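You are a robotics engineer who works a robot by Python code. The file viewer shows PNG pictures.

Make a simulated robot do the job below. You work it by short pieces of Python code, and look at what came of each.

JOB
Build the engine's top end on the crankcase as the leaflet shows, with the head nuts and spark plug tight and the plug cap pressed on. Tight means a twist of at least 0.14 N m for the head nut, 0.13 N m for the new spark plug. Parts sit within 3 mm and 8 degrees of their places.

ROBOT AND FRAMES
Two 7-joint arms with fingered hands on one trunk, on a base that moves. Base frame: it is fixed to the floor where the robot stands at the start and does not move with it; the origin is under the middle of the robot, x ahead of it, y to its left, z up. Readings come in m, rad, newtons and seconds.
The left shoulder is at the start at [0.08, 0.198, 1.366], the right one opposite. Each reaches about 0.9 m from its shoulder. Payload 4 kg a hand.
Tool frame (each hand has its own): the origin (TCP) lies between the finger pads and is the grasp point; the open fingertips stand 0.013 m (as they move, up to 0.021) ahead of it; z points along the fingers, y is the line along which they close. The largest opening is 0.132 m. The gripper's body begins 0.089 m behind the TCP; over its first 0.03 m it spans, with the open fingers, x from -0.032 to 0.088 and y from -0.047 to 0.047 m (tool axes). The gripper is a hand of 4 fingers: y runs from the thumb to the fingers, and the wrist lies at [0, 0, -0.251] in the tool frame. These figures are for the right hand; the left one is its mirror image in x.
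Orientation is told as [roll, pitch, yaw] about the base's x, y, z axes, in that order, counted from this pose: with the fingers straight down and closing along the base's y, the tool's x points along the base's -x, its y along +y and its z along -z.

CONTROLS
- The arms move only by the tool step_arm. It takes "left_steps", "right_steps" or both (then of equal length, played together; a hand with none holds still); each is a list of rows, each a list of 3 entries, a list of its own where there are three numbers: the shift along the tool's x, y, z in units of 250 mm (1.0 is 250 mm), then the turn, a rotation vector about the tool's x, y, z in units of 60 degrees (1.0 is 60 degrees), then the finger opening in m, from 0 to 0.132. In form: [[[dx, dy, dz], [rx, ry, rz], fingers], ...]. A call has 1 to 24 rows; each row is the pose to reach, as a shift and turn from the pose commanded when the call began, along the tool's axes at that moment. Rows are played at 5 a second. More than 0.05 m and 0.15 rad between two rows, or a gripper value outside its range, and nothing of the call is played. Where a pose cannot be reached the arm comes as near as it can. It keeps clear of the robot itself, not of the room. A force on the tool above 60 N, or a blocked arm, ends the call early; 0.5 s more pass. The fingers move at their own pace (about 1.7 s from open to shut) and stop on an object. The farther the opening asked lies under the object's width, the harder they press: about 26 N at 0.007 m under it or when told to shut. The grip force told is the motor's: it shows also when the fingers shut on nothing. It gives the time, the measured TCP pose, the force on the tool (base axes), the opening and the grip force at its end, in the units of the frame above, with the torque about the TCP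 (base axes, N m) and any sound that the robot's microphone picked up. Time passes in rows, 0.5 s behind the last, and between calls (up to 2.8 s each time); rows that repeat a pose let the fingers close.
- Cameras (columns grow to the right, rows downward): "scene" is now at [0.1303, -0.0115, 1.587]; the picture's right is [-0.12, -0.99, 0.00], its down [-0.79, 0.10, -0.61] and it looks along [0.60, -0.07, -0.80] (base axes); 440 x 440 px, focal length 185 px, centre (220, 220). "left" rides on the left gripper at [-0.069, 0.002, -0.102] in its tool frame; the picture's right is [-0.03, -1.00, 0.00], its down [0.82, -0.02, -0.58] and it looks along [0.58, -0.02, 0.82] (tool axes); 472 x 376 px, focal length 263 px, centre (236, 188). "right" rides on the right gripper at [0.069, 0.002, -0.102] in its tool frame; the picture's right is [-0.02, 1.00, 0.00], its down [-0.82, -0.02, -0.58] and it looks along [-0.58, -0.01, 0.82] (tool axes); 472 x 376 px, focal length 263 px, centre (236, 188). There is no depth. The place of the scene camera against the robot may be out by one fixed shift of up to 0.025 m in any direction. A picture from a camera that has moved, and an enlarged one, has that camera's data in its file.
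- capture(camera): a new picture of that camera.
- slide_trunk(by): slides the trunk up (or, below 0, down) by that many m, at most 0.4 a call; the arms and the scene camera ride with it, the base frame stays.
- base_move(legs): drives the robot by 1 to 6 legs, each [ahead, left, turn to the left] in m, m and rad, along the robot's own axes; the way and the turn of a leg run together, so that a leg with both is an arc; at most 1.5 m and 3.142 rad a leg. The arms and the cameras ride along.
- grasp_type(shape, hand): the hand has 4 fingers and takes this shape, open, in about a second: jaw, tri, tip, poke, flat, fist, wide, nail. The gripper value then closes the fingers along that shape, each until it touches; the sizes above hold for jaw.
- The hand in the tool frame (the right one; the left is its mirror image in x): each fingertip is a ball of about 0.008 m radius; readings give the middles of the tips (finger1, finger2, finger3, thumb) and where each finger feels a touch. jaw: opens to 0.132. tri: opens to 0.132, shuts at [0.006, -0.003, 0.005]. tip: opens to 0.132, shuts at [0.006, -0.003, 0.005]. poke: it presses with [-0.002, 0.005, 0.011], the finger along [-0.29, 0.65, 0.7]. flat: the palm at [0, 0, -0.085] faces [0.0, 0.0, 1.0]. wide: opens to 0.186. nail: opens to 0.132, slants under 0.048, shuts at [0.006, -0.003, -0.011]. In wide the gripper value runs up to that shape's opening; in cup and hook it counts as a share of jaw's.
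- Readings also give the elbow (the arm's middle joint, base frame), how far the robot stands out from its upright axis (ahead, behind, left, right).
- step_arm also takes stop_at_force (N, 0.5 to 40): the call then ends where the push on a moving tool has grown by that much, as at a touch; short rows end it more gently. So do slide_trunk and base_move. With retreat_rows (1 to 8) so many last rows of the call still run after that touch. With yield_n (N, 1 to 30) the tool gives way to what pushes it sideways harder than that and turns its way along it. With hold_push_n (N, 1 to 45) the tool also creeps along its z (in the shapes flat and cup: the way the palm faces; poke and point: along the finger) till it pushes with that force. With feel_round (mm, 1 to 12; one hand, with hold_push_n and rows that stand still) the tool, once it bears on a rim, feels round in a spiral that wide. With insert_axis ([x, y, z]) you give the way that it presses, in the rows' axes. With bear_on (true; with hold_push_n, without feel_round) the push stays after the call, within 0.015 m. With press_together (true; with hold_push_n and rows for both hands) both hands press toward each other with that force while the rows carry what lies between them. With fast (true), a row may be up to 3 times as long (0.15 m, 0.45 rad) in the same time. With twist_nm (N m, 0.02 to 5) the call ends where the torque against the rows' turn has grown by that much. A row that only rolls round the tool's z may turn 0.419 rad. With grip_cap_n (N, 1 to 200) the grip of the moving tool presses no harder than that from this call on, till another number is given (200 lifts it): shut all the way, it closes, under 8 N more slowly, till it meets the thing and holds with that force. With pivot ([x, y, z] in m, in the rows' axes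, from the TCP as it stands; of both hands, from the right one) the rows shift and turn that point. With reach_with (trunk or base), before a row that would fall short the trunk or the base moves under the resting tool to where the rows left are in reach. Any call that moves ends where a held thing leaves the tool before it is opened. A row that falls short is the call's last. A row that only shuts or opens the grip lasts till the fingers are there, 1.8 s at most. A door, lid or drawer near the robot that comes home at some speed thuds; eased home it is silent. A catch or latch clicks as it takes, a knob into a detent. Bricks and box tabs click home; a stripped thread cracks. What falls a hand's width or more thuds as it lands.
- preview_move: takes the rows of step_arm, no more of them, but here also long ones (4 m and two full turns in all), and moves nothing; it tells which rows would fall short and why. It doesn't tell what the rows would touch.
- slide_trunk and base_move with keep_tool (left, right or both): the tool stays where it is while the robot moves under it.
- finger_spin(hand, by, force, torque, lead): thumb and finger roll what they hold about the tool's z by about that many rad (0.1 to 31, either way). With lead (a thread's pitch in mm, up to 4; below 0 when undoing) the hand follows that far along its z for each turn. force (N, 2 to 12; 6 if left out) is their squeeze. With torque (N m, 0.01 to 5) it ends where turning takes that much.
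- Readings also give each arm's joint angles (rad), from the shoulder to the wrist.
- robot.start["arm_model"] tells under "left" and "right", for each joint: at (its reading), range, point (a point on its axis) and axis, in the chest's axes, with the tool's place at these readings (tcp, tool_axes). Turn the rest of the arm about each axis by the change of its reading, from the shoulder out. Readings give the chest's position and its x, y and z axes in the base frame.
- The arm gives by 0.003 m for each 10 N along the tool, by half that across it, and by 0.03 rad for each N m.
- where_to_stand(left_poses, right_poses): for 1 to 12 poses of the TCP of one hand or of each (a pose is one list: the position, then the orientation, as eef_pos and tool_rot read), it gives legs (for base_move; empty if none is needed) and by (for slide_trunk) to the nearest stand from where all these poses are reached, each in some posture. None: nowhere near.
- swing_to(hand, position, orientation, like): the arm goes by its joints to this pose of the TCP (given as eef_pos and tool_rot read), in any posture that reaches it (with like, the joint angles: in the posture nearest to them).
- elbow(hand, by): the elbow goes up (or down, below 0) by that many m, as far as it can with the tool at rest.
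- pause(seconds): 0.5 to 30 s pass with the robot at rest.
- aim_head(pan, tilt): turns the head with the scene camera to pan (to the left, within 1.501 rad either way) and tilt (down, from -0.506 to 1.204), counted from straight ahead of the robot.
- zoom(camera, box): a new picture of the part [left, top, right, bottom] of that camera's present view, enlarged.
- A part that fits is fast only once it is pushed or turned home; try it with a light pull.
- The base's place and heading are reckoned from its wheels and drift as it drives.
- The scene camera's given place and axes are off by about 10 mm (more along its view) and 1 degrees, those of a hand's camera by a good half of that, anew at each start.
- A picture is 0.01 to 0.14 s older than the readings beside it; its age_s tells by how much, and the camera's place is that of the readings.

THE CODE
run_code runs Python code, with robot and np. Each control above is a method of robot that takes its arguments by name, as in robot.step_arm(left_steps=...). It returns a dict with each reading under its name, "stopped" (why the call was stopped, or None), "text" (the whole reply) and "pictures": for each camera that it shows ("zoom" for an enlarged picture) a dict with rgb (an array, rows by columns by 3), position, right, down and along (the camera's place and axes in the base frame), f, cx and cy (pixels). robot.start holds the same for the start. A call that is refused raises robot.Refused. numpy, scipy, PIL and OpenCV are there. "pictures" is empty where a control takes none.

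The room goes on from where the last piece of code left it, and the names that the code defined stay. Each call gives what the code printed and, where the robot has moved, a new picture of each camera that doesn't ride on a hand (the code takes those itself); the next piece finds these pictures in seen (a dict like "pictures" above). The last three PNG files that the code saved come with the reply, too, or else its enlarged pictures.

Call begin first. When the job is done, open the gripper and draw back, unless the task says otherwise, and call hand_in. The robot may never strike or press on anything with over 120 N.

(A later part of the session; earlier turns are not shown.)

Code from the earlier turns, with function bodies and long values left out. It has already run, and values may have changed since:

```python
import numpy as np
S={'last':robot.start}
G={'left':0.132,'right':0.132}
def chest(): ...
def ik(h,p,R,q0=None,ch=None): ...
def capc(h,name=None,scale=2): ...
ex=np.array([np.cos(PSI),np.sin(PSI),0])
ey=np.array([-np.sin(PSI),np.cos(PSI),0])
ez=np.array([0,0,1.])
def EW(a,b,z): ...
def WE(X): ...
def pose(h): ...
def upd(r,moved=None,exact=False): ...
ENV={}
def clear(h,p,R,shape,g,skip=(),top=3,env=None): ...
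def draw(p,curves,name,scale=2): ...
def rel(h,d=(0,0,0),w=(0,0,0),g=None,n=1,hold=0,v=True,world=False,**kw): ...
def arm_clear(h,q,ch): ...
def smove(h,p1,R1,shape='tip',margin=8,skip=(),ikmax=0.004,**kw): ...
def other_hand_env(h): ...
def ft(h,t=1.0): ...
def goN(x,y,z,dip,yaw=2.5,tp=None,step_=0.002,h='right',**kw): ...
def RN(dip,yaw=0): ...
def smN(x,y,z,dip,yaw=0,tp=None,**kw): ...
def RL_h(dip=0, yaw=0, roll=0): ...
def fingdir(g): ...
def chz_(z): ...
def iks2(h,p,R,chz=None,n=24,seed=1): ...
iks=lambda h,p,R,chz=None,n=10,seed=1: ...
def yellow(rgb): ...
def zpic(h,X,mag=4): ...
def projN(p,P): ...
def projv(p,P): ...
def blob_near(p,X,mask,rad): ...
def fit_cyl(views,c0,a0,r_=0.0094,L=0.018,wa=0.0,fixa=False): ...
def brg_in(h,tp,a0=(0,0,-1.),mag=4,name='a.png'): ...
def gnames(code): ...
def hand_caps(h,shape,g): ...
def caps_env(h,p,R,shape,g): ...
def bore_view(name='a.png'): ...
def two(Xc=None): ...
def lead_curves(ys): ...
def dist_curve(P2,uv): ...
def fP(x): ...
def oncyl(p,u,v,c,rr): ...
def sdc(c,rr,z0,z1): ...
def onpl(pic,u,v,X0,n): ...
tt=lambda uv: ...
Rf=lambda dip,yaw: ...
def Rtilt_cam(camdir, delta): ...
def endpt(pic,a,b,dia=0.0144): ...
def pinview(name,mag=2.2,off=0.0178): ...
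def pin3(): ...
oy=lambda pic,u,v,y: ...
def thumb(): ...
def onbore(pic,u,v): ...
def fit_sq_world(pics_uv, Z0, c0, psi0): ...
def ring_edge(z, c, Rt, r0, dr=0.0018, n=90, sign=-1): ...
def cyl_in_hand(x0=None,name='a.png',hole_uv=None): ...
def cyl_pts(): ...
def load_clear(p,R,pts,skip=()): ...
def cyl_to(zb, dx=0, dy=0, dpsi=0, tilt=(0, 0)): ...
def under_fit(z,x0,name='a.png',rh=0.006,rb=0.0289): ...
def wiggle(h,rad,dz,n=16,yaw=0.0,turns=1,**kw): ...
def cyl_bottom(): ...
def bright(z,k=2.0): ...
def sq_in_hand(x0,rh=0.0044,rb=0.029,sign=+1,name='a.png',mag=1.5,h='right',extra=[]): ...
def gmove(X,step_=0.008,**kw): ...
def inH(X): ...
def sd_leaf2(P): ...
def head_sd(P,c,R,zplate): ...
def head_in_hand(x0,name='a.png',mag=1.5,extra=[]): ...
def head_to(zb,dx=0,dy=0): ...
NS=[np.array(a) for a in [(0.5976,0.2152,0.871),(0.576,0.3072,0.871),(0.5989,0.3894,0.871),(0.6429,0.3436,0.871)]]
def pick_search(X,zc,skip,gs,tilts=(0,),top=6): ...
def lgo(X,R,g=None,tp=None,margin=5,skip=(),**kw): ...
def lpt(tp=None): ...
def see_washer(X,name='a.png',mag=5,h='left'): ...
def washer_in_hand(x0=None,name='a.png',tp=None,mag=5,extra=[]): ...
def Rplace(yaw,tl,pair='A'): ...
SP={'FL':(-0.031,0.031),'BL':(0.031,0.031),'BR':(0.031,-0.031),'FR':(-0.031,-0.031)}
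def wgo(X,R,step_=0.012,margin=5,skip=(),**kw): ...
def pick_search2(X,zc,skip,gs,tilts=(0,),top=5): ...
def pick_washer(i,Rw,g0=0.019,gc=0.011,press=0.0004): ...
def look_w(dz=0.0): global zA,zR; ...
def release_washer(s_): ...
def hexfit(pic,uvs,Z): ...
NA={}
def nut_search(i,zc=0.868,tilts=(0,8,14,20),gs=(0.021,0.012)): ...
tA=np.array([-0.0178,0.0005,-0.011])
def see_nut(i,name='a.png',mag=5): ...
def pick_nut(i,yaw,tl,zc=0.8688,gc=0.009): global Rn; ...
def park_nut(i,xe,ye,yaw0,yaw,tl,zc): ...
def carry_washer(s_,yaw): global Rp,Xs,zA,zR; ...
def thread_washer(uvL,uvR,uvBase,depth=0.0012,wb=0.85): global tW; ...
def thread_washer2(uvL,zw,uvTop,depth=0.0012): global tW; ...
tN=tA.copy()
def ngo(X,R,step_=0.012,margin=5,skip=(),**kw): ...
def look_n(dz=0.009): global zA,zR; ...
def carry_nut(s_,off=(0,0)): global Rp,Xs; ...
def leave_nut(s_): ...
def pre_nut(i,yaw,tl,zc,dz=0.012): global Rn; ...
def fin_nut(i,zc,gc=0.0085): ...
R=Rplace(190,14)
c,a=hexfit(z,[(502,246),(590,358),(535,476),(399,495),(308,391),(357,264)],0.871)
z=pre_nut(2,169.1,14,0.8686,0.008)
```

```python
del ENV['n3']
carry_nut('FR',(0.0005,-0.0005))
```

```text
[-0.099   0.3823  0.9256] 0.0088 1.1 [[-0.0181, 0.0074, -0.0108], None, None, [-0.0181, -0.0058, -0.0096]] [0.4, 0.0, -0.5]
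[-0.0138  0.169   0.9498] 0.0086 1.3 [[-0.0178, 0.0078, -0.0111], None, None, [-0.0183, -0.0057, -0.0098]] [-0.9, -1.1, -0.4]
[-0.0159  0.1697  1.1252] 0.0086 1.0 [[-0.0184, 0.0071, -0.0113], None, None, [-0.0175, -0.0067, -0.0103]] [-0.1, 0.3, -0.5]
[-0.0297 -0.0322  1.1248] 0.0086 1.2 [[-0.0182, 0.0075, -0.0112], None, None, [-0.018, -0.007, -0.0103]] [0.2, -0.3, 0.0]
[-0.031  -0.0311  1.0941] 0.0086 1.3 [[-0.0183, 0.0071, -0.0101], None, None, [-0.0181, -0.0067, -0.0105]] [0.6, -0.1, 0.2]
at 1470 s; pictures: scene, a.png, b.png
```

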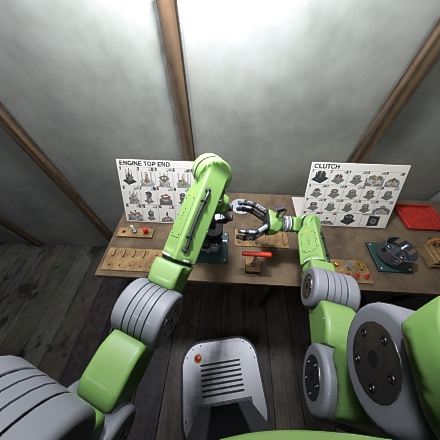

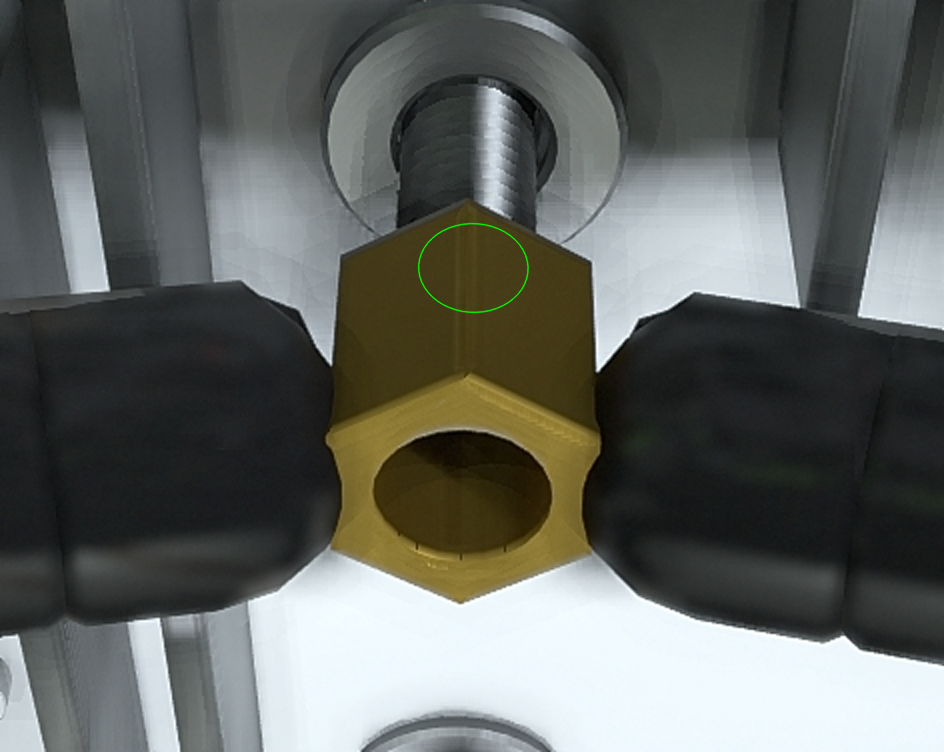

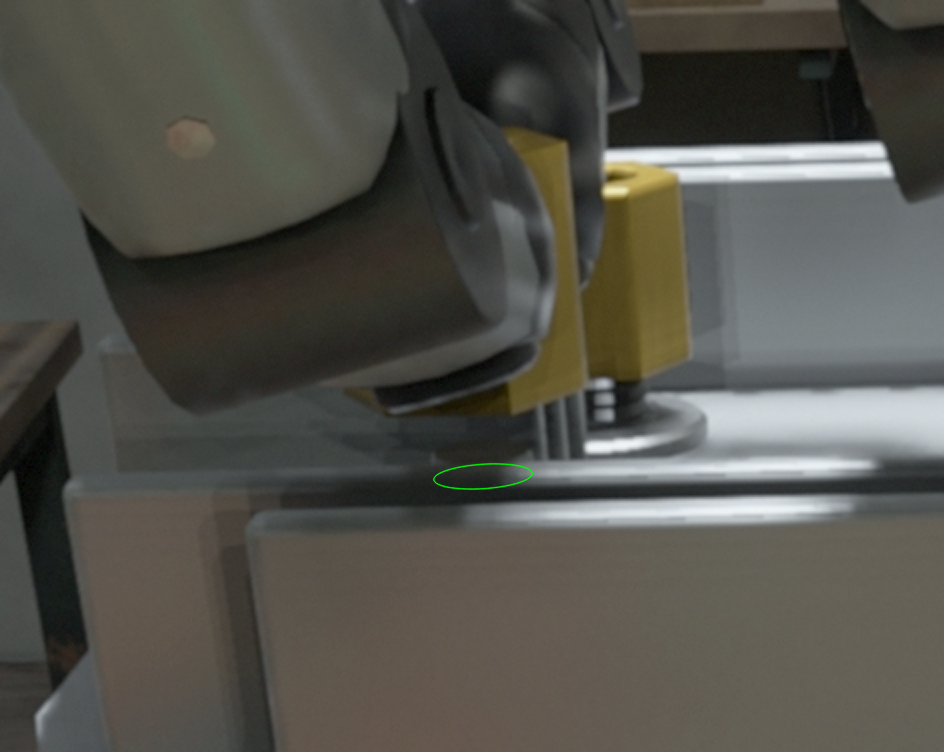

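```python
r=rel('left',ex*0.0008-ez*0.002,n=4,world=True,hold=2,stop_at_force=2.5)
print(WE(lpt(tN)))
look_n(0.008)
```

```text
left est [ 0.6079 -0.0337  1.0859] rpy [-0.001  0.245  2.951] F [-0.1, 0.1, 0.2] T [0.01, 0.02, -0.02] w 0.0085 gf 0.5 q [-0.515, -0.117, 1.604, 0.527, 0.709, -2.222, -0.48]
  | left_mean force: [-0.34, 0.06, -0.33]
  | left_touch: [[-0.0178, 0.0069, -0.0104], -, -, [-0.018, -0.0054, -0.0098]]
  | right_mean force: [0.18, -0.06, 0.05]
  | stops so far: 3, the hardest at 115 N
[-0.0301 -0.0311  1.0923]
at 1472 s; pictures: scene, a.png, b.png
```

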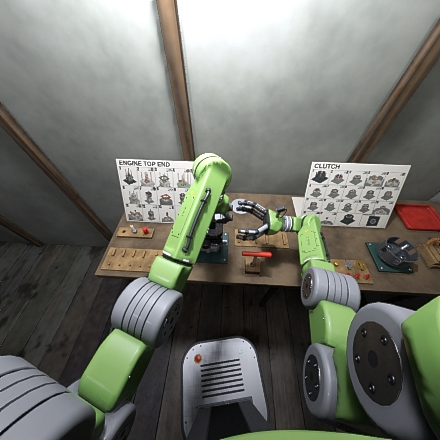

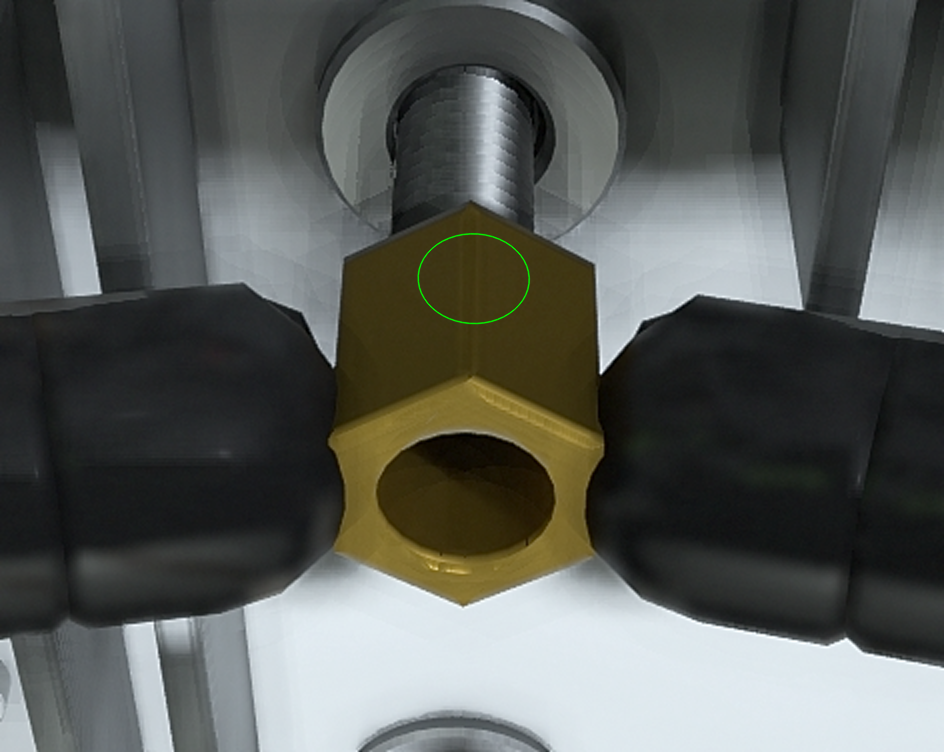

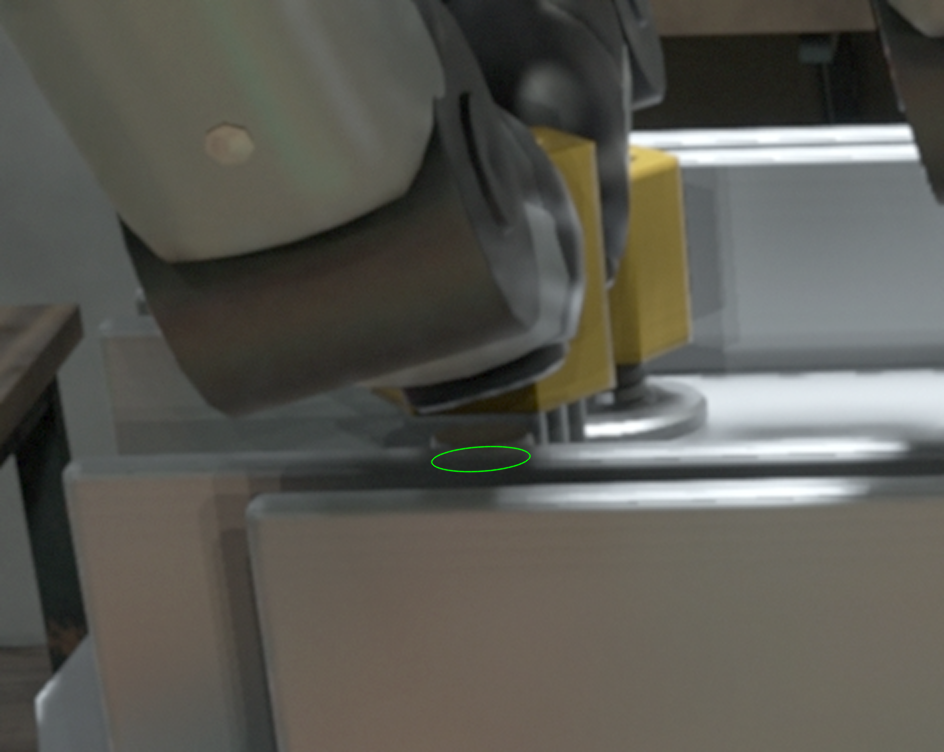

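```python
r=rel('left',-ex*0.0005-ey*0.0003-ez*0.001,n=3,world=True,hold=2,stop_at_force=2.5)
print(WE(lpt(tN)))
look_n(0.008)
```

```text
left est [ 0.6073 -0.0335  1.0852] rpy [-0.002  0.245  2.952] F [-0.3, -0.3, -0.3] T [-0.02, -0.06, -0.01] w 0.0088 gf 1.5 q [-0.517, -0.122, 1.604, 0.531, 0.707, -2.218, -0.482]
  | left_mean force: [-0.58, -0.12, 0.39]
  | left_touch: [[-0.0175, 0.0071, -0.0109], -, -, [-0.0176, -0.0055, -0.0093]]
  | right_mean force: [-0.09, -0.3, 0.25]
  | stops so far: 3, the hardest at 115 N
[-0.0306 -0.031   1.0916]
at 1473 s; pictures: scene, a.png, b.png
```

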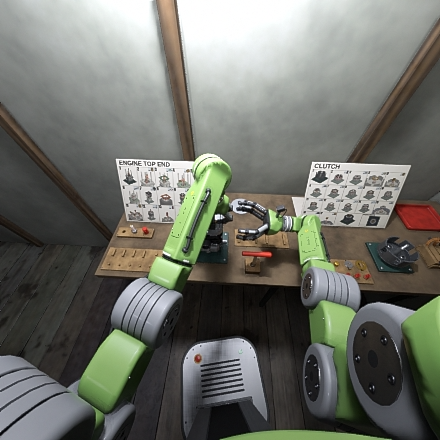

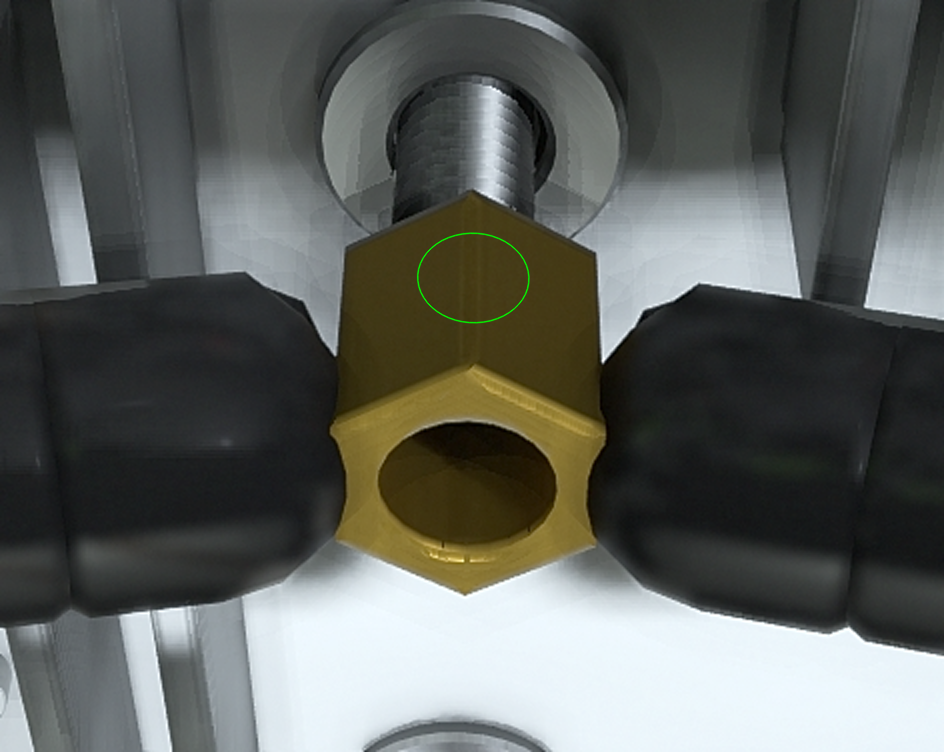

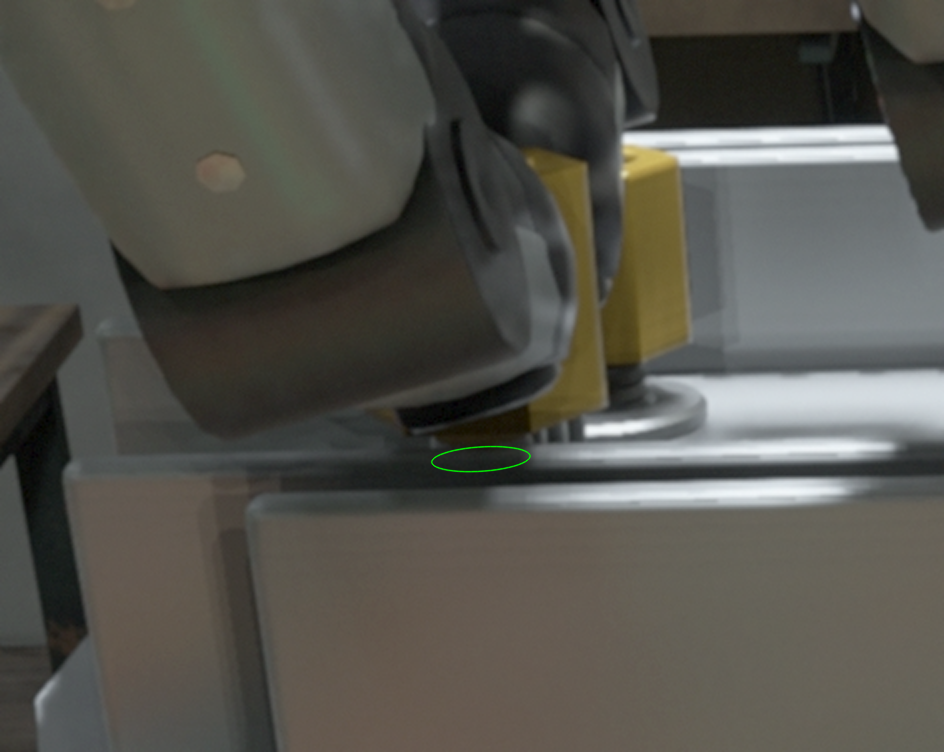

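```python
r=rel('left',-ex*0.0002-ey*0.0003-ez*0.0026,n=5,world=True,hold=3,stop_at_force=2.5)
print(WE(lpt(tN)))
look_n(0.006)
```

```text
left est [ 0.6072 -0.0337  1.0827] rpy [-0.002  0.245  2.952] F [-0.8, 0.4, 0.1] T [0.04, -0.02, 0.02] w 0.0081 gf 0.1 q [-0.517, -0.122, 1.599, 0.531, 0.703, -2.213, -0.485]
  | left_mean force: [-0.31, -0.27, -0.54]
  | left_touch: [[-0.0184, 0.0068, -0.0108], -, -, [-0.0184, -0.0064, -0.0105]]
  | right_mean force: [-0.3, -0.2, -0.1]
  | stops so far: 3, the hardest at 115 N
[-0.0307 -0.0312  1.089 ]
at 1475 s; pictures: scene, a.png, b.png
```

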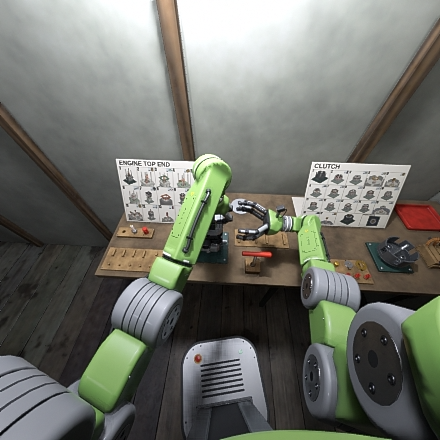

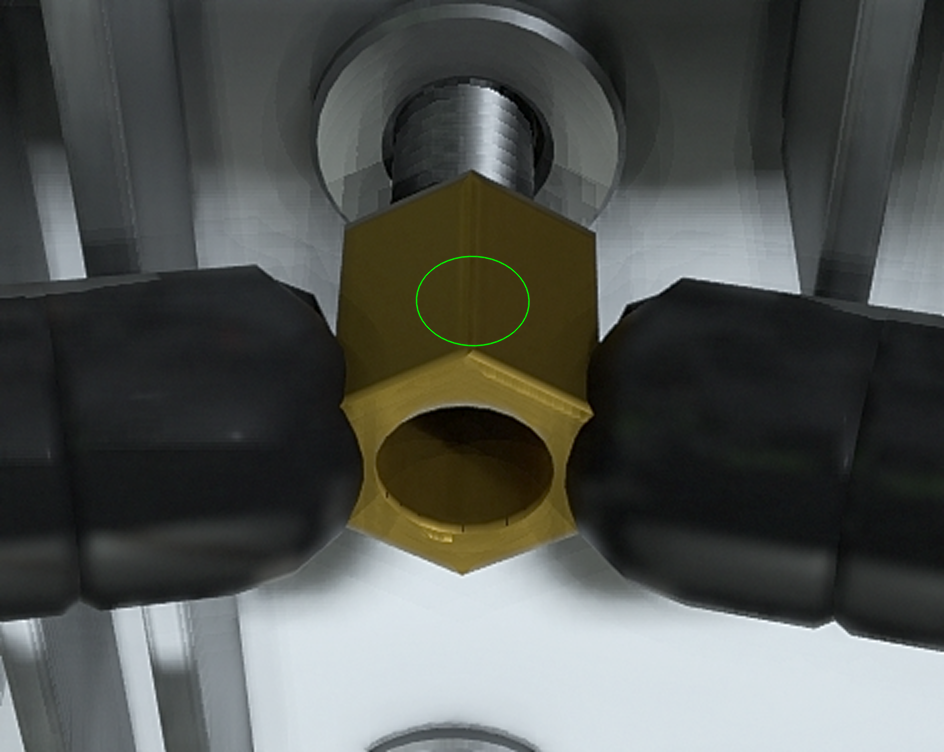

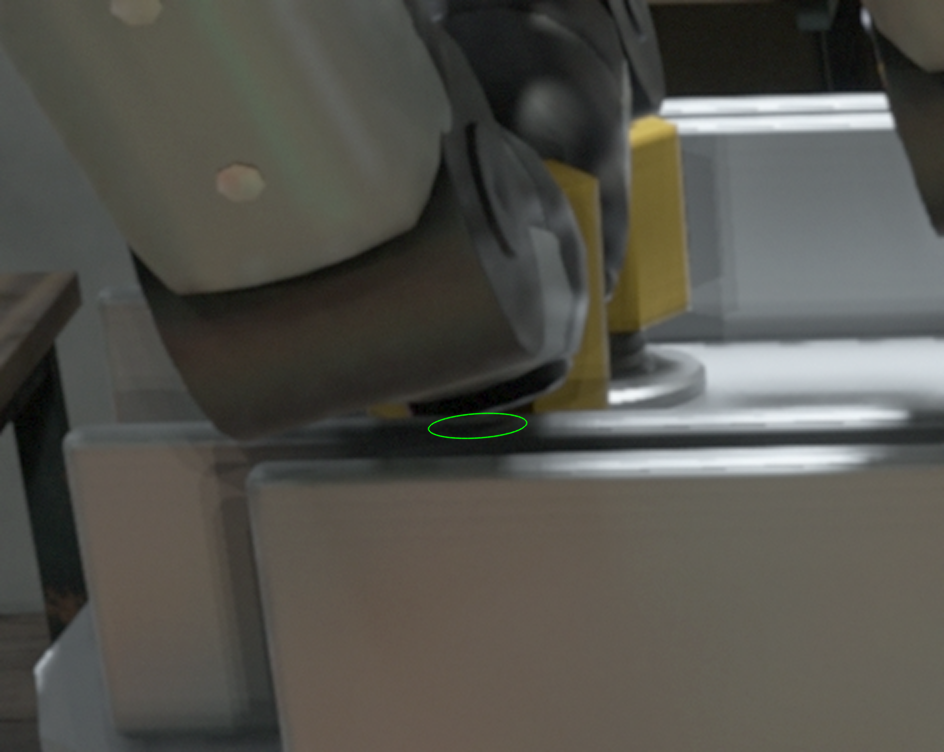

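```python
r=rel('left',-ex*0.0003-ey*0.0002-ez*0.001,n=3,world=True,hold=3,stop_at_force=2.5)
print(WE(lpt(tN)))
look_n(0.006)
```

```text
left est [ 0.6071 -0.0336  1.0821] rpy [-0.002  0.245  2.952] F [-1.0, -1.9, 2.7] T [-0.04, 0.05, -0.04] w 0.0082 gf 0.3 q [-0.517, -0.126, 1.6, 0.532, 0.703, -2.213, -0.483]
  | left_mean force: [-0.15, -0.09, 0.29]
  | right_mean force: [-0.04, -0.28, -0.26]
  | stops so far: 3, the hardest at 115 N
[-0.0309 -0.0312  1.0884]
at 1477 s; pictures: scene, a.png, b.png
```

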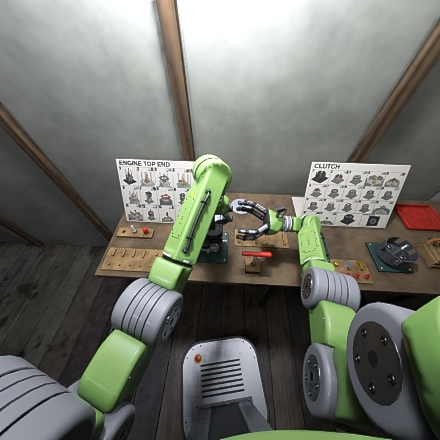

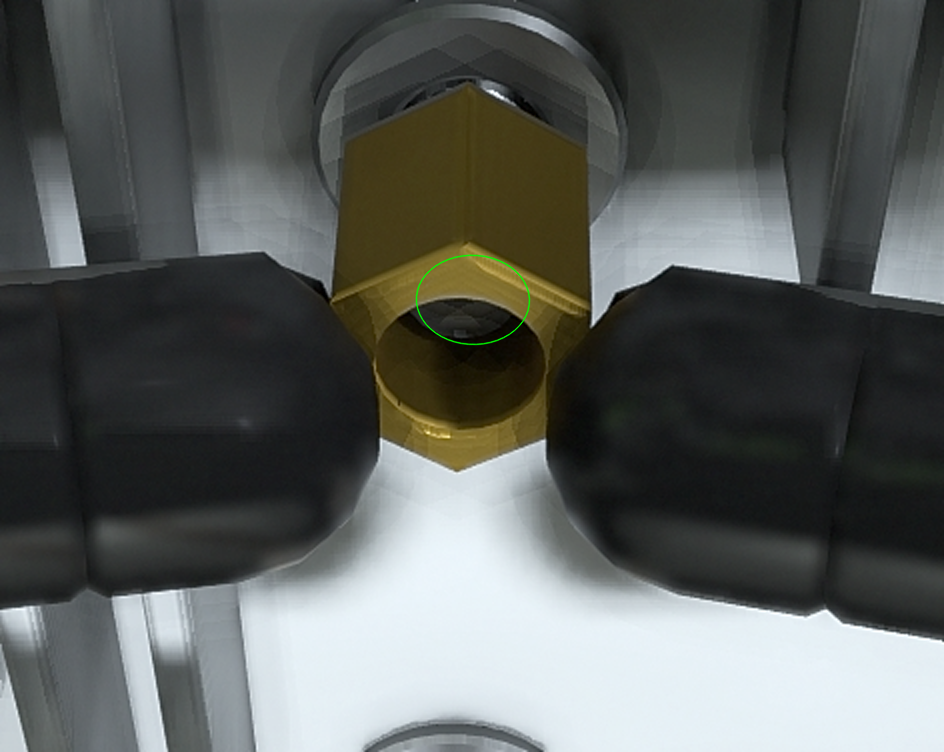

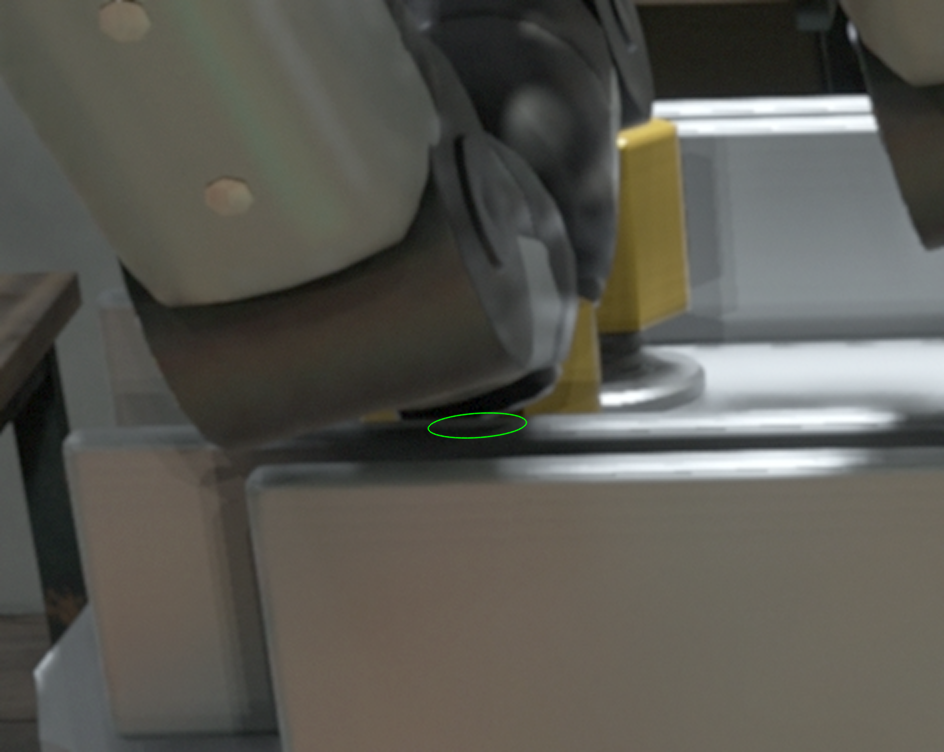

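```python
r=rel('left',[0,0,0.035],n=5,world=True,g=0.022,hold=1,v=False)
ENV['nFR']=sdc(EW(*SP['FR'],1.08),0.0078,1.06,1.0835)
r=lgo(EW(0.0,0.0,1.14),Rplace(180,10),tp=tA,g=0.06,v=False,hold=2)
z=zpic('left',EW(0,0,1.075),1.6);draw(bright(z,1.2),[],'a.png')
z=zpic('right',EW(0,0,1.075),3);draw(bright(z,1.2),[],'b.png')
print(chest())
for h in ('left','right'):
    print(h,[ (j['range']) for j in robot.start['arm_model'][h]['joints']] if 'joints' in robot.start['arm_model'][h] else robot.start['arm_model'][h])
```

```text
(array([ 0.0831, -0.0015,  1.378 ]), array([[ 1.    ,  0.0021,  0.0021],
       [-0.0021,  1.    , -0.0009],
       [-0.0021,  0.0009,  1.    ]]))
left {'at': [0.29897, -0.41452, 1.43047, 0.95243, 1.04912, -2.58326, 2.32024], 'range': [[-1.8675, 1.8675], [-1.15192, 2.16421], [-0.45379, 1.65806], [0.03491, 2.56563], [-2.86234, 2.86234], [-2.86234, 2.86234], [-3.00197, 3.00197]], 'point': [[0.0779, 0.1969, 0.1004], [0.0781, 0.197, 0.0003], [0.0137, 0.1771, -0.1535], [0.1683, 0.2248, -0.2111], [0.2676, 0.2554, -0.2063], [0.4503, 0.3117, -0.1257], [0.4505, 0.3118, -0.1957]], 'axis': [[-0.0014, -0.0004, 1.0], [0.2945, -0.9557, 0.0], [0.2945, -0.9557, 0.0], [0.2945, -0.9557, 0.0], [-0.8805, -0.2713, -0.3886], [-0.5922, -0.634, 0.4974], [-0.0026, -0.002, 1.0]], 'slides': [False, False, False, False, False, False, False], 'tcp': [0.451, 0.3122, -0.3771], 'tool_axes': [[-1.0, 0.0014, -0.0026], [0.0014, 1.0, 0.002], [0.0026, 0.002, -1.0]]}
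right {'at': [-0.37193, -0.78069, 1.56155, 1.19346, 1.05976, -2.59635, -0.1391], 'range': [[-1.8675, 1.8675], [-1.15192, 2.16421], [-0.45379, 1.65806], [0.03491, 2.56563], [-2.86234, 2.86234], [-2.86234, 2.86234], [-3.00197, 3.00197]], 'point': [[0.0779, -0.1982, 0.1002], [0.0781, -0.1981, 0.0002], [-0.0319, -0.241, -0.1193], [0.1022, -0.1887, -0.213], [0.1991, -0.1509, -0.2077], [0.3767, -0.0816, -0.1259], [0.377, -0.0816, -0.1959]], 'axis': [[0.0014, 0.0004, -1.0], [0.3634, -0.9316, 0.0001], [0.3634, -0.9316, 0.0001], [0.3634, -0.9316, 0.0001], [0.8563, 0.334, 0.394], [0.8594, -0.1194, -0.4971], [0.0036, 0.0, -1.0]], 'slides': [False, False, False, False, False, False, False], 'tcp': [0.3776, -0.0816, -0.3773], 'tool_axes': [[-1.0, -0.0007, -0.0036], [-0.0007, 1.0, 0.0], [0.0036, 0.0, -1.0]]}
at 1479 s; pictures: scene, a.png, b.png
```

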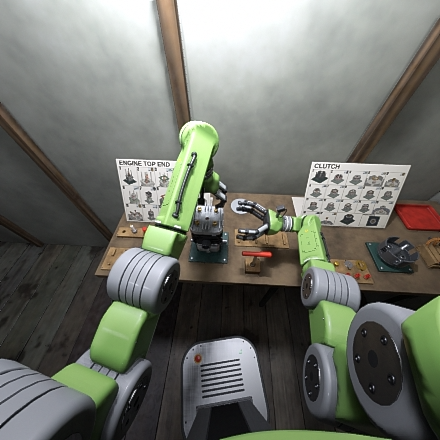

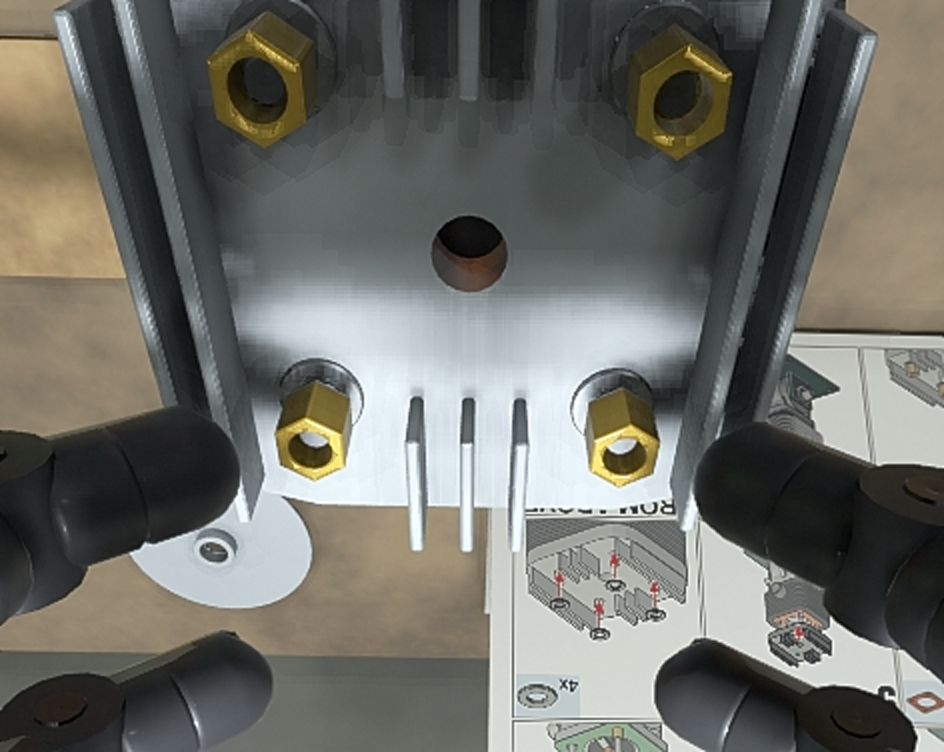

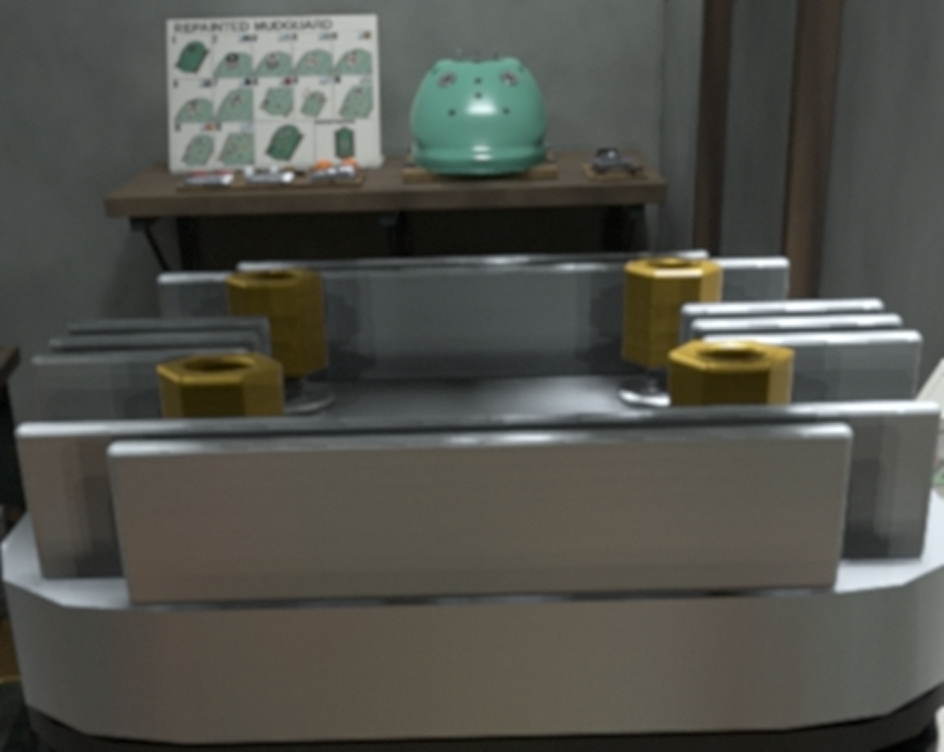

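```python
c0,Rc0=chest()
for h in ('left','right'):
  for chz in (1.40,1.425):
    ch=(np.array([c0[0],c0[1],chz]),Rc0)
    for nm,X in [('FL',EW(*SP['FL'],0)),('BR',EW(*SP['BR'],0)),('FR',EW(*SP['FR'],0)),('BL',EW(*SP['BL'],0)),('W',EW(-0.09,-0.182,0))]:
        out=[]
        for zz in ((1.17,1.19,1.21,1.23,1.25) if nm!='W' else (0.97,1.03,1.1,1.2)):
            p=np.array([X[0],X[1],zz])
            q0=[-0.4,0,1.6,0.5,0.9,-2.5,-0.5] if h=='left' else [-0.4,0,1.6,0.5,0.9,-2.5,0]
            q,e=ik(h,p,Rplace(180 if h=='left' else 0,0),q0,ch)
            out.append((zz,round(e,4),np.round(q[[2,5]],2).tolist()))
        print(h,chz,nm,out)
```

```text
left 1.4 FL [(1.17, np.float64(0.0), [1.66, -2.85]), (1.19, np.float64(0.0072), [1.66, -2.86]), (1.21, np.float64(0.0133), [1.66, -2.86]), (1.23, np.float64(0.0214), [1.66, -2.86]), (1.25, np.float64(0.0315), [1.66, -2.86])]
left 1.4 BR [(1.17, np.float64(0.0), [1.27, -2.53]), (1.19, np.float64(0.0001), [1.28, -2.58]), (1.21, np.float64(0.0), [1.27, -2.66]), (1.23, np.float64(0.0), [1.25, -2.75]), (1.25, np.float64(0.0002), [1.23, -2.86])]
left 1.4 FR [(1.17, np.float64(0.0), [1.65, -2.67]), (1.19, np.float64(0.0), [1.65, -2.77]), (1.21, np.float64(0.0001), [1.66, -2.86]), (1.23, np.float64(0.0116), [1.66, -2.86]), (1.25, np.float64(0.0231), [1.66, -2.86])]
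left 1.4 BL [(1.17, np.float64(0.0), [1.35, -2.58]), (1.19, np.float64(0.0), [1.36, -2.62]), (1.21, np.float64(0.0), [1.36, -2.7]), (1.23, np.float64(0.0), [1.34, -2.81]), (1.25, np.float64(0.0065), [1.33, -2.86])]
left 1.4 W [(0.97, np.float64(0.0), [1.19, -2.08]), (1.03, np.float64(0.0001), [1.34, -2.25]), (1.1, np.float64(0.0002), [1.48, -2.43]), (1.2, np.float64(0.0), [1.55, -2.82])]
left 1.425 FL [(1.17, np.float64(0.0), [1.66, -2.68]), (1.19, np.float64(0.0), [1.66, -2.81]), (1.21, np.float64(0.0054), [1.66, -2.86]), (1.23, np.float64(0.012), [1.66, -2.86]), (1.25, np.float64(0.019), [1.66, -2.86])]
left 1.425 BR [(1.17, np.float64(0.0), [1.25, -2.48]), (1.19, np.float64(0.0), [1.27, -2.52]), (1.21, np.float64(0.0001), [1.28, -2.56]), (1.23, np.float64(0.0), [1.27, -2.64]), (1.25, np.float64(0.0), [1.26, -2.73])]
left 1.425 FR [(1.17, np.float64(0.0), [1.61, -2.6]), (1.19, np.float64(0.0), [1.64, -2.66]), (1.21, np.float64(0.0), [1.65, -2.74]), (1.23, np.float64(0.0), [1.65, -2.85]), (1.25, np.float64(0.0086), [1.66, -2.86])]
left 1.425 BL [(1.17, np.float64(0.0), [1.32, -2.52]), (1.19, np.float64(0.0), [1.34, -2.57]), (1.21, np.float64(0.0), [1.36, -2.61]), (1.23, np.float64(0.0), [1.36, -2.68]), (1.25, np.float64(0.0), [1.35, -2.78])]
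left 1.425 W [(0.97, np.float64(0.0), [1.11, -2.01]), (1.03, np.float64(0.0001), [1.28, -2.18]), (1.1, np.float64(0.0001), [1.43, -2.37]), (1.2, np.float64(0.0), [1.55, -2.68])]
right 1.4 FL [(1.17, np.float64(0.0), [1.56, -2.66]), (1.19, np.float64(0.0), [1.58, -2.7]), (1.21, np.float64(0.0), [1.57, -2.82]), (1.23, np.float64(0.0082), [1.58, -2.86]), (1.25, np.float64(0.0195), [1.59, -2.86])]
right 1.4 BR [(1.17, np.float64(0.0), [1.44, -2.65]), (1.19, np.float64(0.0), [1.46, -2.69]), (1.21, np.float64(0.0002), [1.47, -2.76]), (1.23, np.float64(0.0026), [1.45, -2.86]), (1.25, np.float64(0.0137), [1.46, -2.86])]
right 1.4 FR [(1.17, np.float64(0.0069), [1.66, -2.86]), (1.19, np.float64(0.0152), [1.66, -2.86]), (1.21, np.float64(0.0215), [1.66, -2.86]), (1.23, np.float64(0.0289), [1.66, -2.86]), (1.25, np.float64(0.0382), [1.66, -2.86])]
right 1.4 BL [(1.17, np.float64(0.0), [1.23, -2.55]), (1.19, np.float64(0.0001), [1.24, -2.59]), (1.21, np.float64(0.0), [1.24, -2.65]), (1.23, np.float64(0.0), [1.22, -2.74]), (1.25, np.float64(0.0001), [1.2, -2.85])]
right 1.4 W [(0.97, np.float64(0.0), [1.51, -2.3]), (1.03, np.float64(0.0), [1.6, -2.6]), (1.1, np.float64(0.0253), [1.66, -2.86]), (1.2, np.float64(0.0975), [1.66, -2.86])]
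right 1.425 FL [(1.17, np.float64(0.0), [1.53, -2.6]), (1.19, np.float64(0.0), [1.55, -2.65]), (1.21, np.float64(0.0), [1.58, -2.69]), (1.23, np.float64(0.0), [1.58, -2.79]), (1.25, np.float64(0.0054), [1.58, -2.86])]
right 1.425 BR [(1.17, np.float64(0.0), [1.41, -2.59]), (1.19, np.float64(0.0), [1.43, -2.63]), (1.21, np.float64(0.0), [1.46, -2.68]), (1.23, np.float64(0.0001), [1.47, -2.73]), (1.25, np.float64(0.0), [1.45, -2.86])]
right 1.425 FR [(1.17, np.float64(0.0), [1.66, -2.77]), (1.19, np.float64(0.0045), [1.66, -2.86]), (1.21, np.float64(0.0133), [1.66, -2.86]), (1.23, np.float64(0.0202), [1.66, -2.86]), (1.25, np.float64(0.0268), [1.66, -2.86])]
right 1.425 BL [(1.17, np.float64(0.0), [1.21, -2.5]), (1.19, np.float64(0.0), [1.23, -2.54]), (1.21, np.float64(0.0001), [1.24, -2.58]), (1.23, np.float64(0.0), [1.25, -2.63]), (1.25, np.float64(0.0), [1.23, -2.72])]
right 1.425 W [(0.97, np.float64(0.0), [1.43, -2.21]), (1.03, np.float64(0.0), [1.58, -2.44]), (1.1, np.float64(0.0066), [1.66, -2.86]), (1.2, np.float64(0.0798), [1.66, -2.86])]
at 1479 s; pictures: none, as the robot has not moved
```

```python
pR0,RR0=pose('right');print(WE(pR0))
del ENV['rhand']
r=smove('right',EW(0.035,-0.28,1.09),RR0,'jaw',g=0.03,margin=10,hold=2)
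ENV['rhand']=other_hand_env('left')
print(arm_clear('right',S['last']['right_joint angles'],chest()))
r=robot.grasp_type(shape='jaw',hand='left');upd(r);G['left']=0.132
r=smove('left',EW(-0.03,-0.02,1.16),Rplace(180,0),'jaw',g=0.06,margin=10,hold=1)
for yaw in (90,270):
    for zz in (1.1,1.03,0.975):
        q,e=ik('left',EW(-0.09,-0.182,zz),Rplace(yaw,0),[-0.9,0,1.4,0.5,0.9,-2.3,-1.5 if yaw==90 else 1.5]);print(yaw,zz,np.round(q,2),round(e,4),arm_clear('left',q,chest()),clear('left',EW(-0.09,-0.182,zz),Rplace(yaw,0),'jaw',0.05,('wrench',)))
```

```text
[-0.0009 -0.123   1.0703]
Traceback (most recent call last):
  File "code358", line 3, in <module>
    r=smove('right',EW(0.035,-0.28,1.09),RR0,'jaw',g=0.03,margin=10,hold=2)
  File "code99", line 4, in smove
    if b[0]<margin or e>ikmax: raise RuntimeError('path not clear %s ik %s'%(b,e))
                               ^^^^^^^^^^^^^^^^^^^^^^^^^^^^^^^^^^^^^^^^^^^^^^^^^^^
RuntimeError: path not clear (60.3, 'wrench', 'prox') ik 0.0066
at 1479 s; pictures: none, as the robot has not moved
```

```python
print(S['last']['right_joint angles'])
for X in [(0.035,-0.28,1.09),(0.035,-0.24,1.09),(0.02,-0.28,1.09),(0.035,-0.20,1.07),(0.035,-0.28,1.15)]:
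    for yaw in (0,-15,-30,15):
        R=RN(-5,yaw)
        q,e=ik('right',EW(*X),R)
        print(X,yaw,np.round(q,2),round(e,4),np.round(WE(EW(*X)-R[:,2]*0.251),3))
```

```text
[0.415, -0.131, 1.262, 0.147, 2.421, -2.288, 0.548]
(0.035, -0.28, 1.09) 0 [ 0.69  0.41  0.81  0.03  2.79 -2.86  0.98] 0.0062 [ 0.035 -0.53   1.068]
(0.035, -0.28, 1.09) -15 [ 0.75  0.02  1.19  0.09  2.49 -2.41  0.66] 0.0 [-0.03  -0.522  1.068]
(0.035, -0.28, 1.09) -30 [ 0.78 -0.36  1.46  0.24  2.32 -2.03  0.44] 0.0 [-0.09  -0.497  1.068]
(0.035, -0.28, 1.09) 15 [ 0.6   0.44  0.77  0.03  2.86 -2.86  1.03] 0.0784 [ 0.1   -0.522  1.068]
(0.035, -0.24, 1.09) 0 [ 0.63  0.3   0.93  0.03  2.67 -2.71  0.85] 0.0 [ 0.035 -0.49   1.068]
(0.035, -0.24, 1.09) -15 [ 0.67 -0.1   1.28  0.14  2.42 -2.27  0.58] 0.0 [-0.03  -0.482  1.068]
(0.035, -0.24, 1.09) -30 [ 0.69 -0.48  1.52  0.29  2.27 -1.91  0.37] 0.0 [-0.09  -0.457  1.068]
(0.035, -0.24, 1.09) 15 [ 0.54  0.43  0.78  0.03  2.86 -2.86  1.02] 0.0578 [ 0.1   -0.482  1.068]
(0.02, -0.28, 1.09) 0 [ 0.7   0.3   0.94  0.03  2.79 -2.86  1.  ] 0.0109 [ 0.02  -0.53   1.068]
(0.02, -0.28, 1.09) -15 [ 0.77 -0.05  1.26  0.1   2.51 -2.44  0.69] 0.0 [-0.045 -0.522  1.068]
(0.02, -0.28, 1.09) -30 [ 0.8  -0.43  1.51  0.25  2.33 -2.06  0.46] 0.0 [-0.105 -0.497  1.068]
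(0.02, -0.28, 1.09) 15 [ 0.61  0.35  0.87  0.03  2.86 -2.86  1.04] 0.0805 [ 0.085 -0.522  1.068]
(0.035, -0.2, 1.07) 0 [ 0.55  0.24  0.95  0.03  2.54 -2.53  0.67] 0.0 [ 0.035 -0.45   1.048]
(0.035, -0.2, 1.07) -15 [ 0.59 -0.16  1.27  0.18  2.36 -2.14  0.47] 0.0001 [-0.03  -0.442  1.048]
(0.035, -0.2, 1.07) -30 [ 0.59 -0.54  1.5   0.33  2.24 -1.78  0.26] 0.0 [-0.09  -0.417  1.048]
(0.035, -0.2, 1.07) 15 [ 0.48  0.67  0.45  0.03  2.71 -2.86  0.86] 0.0212 [ 0.1   -0.442  1.048]
(0.035, -0.28, 1.15) 0 [ 0.69  0.29  1.07  0.03  2.86 -2.86  1.14] 0.0083 [ 0.035 -0.53   1.128]
(0.035, -0.28, 1.15) -15 [ 0.75 -0.07  1.39  0.11  2.53 -2.4   0.8 ] 0.0 [-0.03  -0.522  1.128]
(0.035, -0.28, 1.15) -30 [ 0.78 -0.46  1.64  0.28  2.32 -2.02  0.57] 0.0 [-0.09  -0.497  1.128]
(0.035, -0.28, 1.15) 15 [ 0.6   0.4   0.96  0.03  2.86 -2.86  1.15] 0.0709 [ 0.1   -0.522  1.128]
at 1479 s; pictures: none, as the robot has not moved
```

```python
r=smove('right',EW(0.06,-0.25,1.09),RN(-5,-12),'jaw',g=0.03,margin=10,hold=2)
ENV['rhand']=other_hand_env('left')
print(arm_clear('right',S['last']['right_joint angles'],chest()))
r=robot.grasp_type(shape='jaw',hand='left');upd(r);G['left']=0.132
r=smove('left',EW(-0.03,-0.02,1.16),Rplace(180,0),'jaw',g=0.06,margin=10,hold=1)
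for yaw in (90,270):
    for zz in (1.1,1.03,0.975):
        q,e=ik('left',EW(-0.09,-0.182,zz),Rplace(yaw,0),[-0.9,0,1.4,0.5,0.9,-2.3,-1.5 if yaw==90 else 1.5]);print(yaw,zz,np.round(q,2),round(e,4),arm_clear('left',q,chest()),clear('left',EW(-0.09,-0.182,zz),Rplace(yaw,0),'jaw',0.05,('wrench',)))
```

```text
right est [ 0.6354 -0.2614  1.0902] rpy [-3.123  1.484  1.192] F [0.7, 0.0, 0.7] T [0.03, 0.0, 0.0] w 0.0309 gf 0.0 q [0.656, 0.129, 1.079, 0.099, 2.454, -2.34, 0.62]
  | left_mean force: [-0.28, -0.08, 0.18]
  | right_mean force: [0.04, -0.07, -0.3]
  | stops so far: 3, the hardest at 115 N
(-105, 'rhand', 3)
left est [ 0.5907 -0.0193  1.16  ] rpy [ 0.001 -0.001  2.952] F [-0.1, 0.2, -0.2] T [-0.01, 0.04, 0.01] w 0.0747 gf 0.0 q [-0.463, 0.264, 1.663, 0.101, 1.192, -2.745, -0.103]
  | stops so far: 3, the hardest at 115 N
90 1.1 [-0.82  0.23  1.44  0.29  1.04 -2.56 -1.48] 0.0 (208, 'headE', 2) [(62.8, 'rhand', 'mid'), (99.9, 'headE', 'dist'), (106.9, 'cylE', 'dist')]
90 1.03 [-0.82  0.14  1.3   0.42  0.89 -2.37 -1.62] 0.0001 (154, 'rhand', 3) [(51.8, 'rhand', 'prox'), (73.3, 'headE', 'cam'), (88.0, 'nFR', 'cam')]
90 0.975 [-0.82  0.12  1.16  0.5   0.79 -2.22 -1.72] 0.0001 (113, 'rhand', 3) [(44.5, 'headE', 'cam'), (51.2, 'cylE', 'cam'), (63.0, 'rhand', 'prox')]
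270 1.1 [-0.82  0.23  1.46  0.26  1.02 -2.55  1.65] 0.0 (210, 'headE', 2) [(62.8, 'rhand', 'mid'), (99.9, 'headE', 'dist'), (106.9, 'cylE', 'dist')]
270 1.03 [-0.82  0.14  1.32  0.4   0.88 -2.36  1.51] 0.0 (154, 'rhand', 3) [(51.8, 'rhand', 'prox'), (91.7, 'headE', 'prox'), (94.2, 'cylE', 'mid')]
270 0.975 [-0.82  0.12  1.18  0.47  0.78 -2.21  1.41] 0.0001 (113, 'rhand', 3) [(60.3, 'rhand', 'cam'), (68.2, 'headE', 'box'), (74.7, 'cylE', 'box')]
at 1484 s; pictures: scene
```

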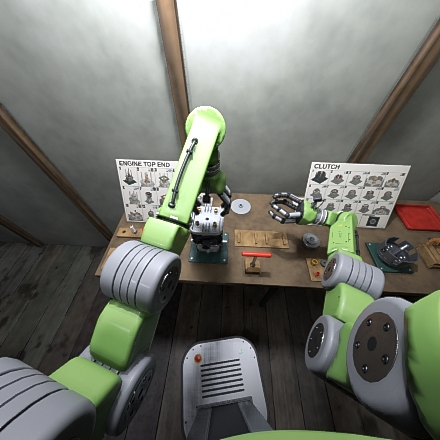

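```python
r=smove('left',EW(-0.07,-0.13,1.15),Rplace(180,0),'jaw',g=0.06,margin=10,v=False)
r=smove('left',EW(-0.085,-0.182,1.06),Rplace(180,-8),'jaw',g=0.09,margin=10,hold=2)
w1=capc('left','a.png')
r=smove('left',EW(-0.09,-0.182,1.05),Rplace(270,0),'jaw',g=0.09,margin=10,hold=2)
w2=capc('left','b.png')
```

```text
left est [ 0.5066 -0.1694  1.0601] rpy [-0.002 -0.14   2.952] F [-0.5, -0.1, -0.2] T [0.0, -0.01, 0.01] w 0.0878 gf 0.0 q [-0.777, 0.384, 1.306, 0.099, 1.025, -2.449, -0.014]
  | left_mean force: [0.3, -0.4, -0.1]
  | right_mean force: [0.21, 0.16, -0.61]
  | stops so far: 3, the hardest at 115 N
left est [ 0.4996 -0.1665  1.051 ] rpy [ 0.003 -0.001 -1.759] F [-0.2, 0.2, 0.8] T [-0.04, 0.02, 0.0] w 0.0878 gf 0.0 q [-0.822, 0.166, 1.576, 0.028, 0.771, -2.194, 1.408]
  | left_mean force: [0.14, 0.38, 0.05]
  | right_mean force: [-0.04, -0.14, 0.14]
  | stops so far: 3, the hardest at 115 N
at 1491 s; pictures: scene, a.png, b.png
```

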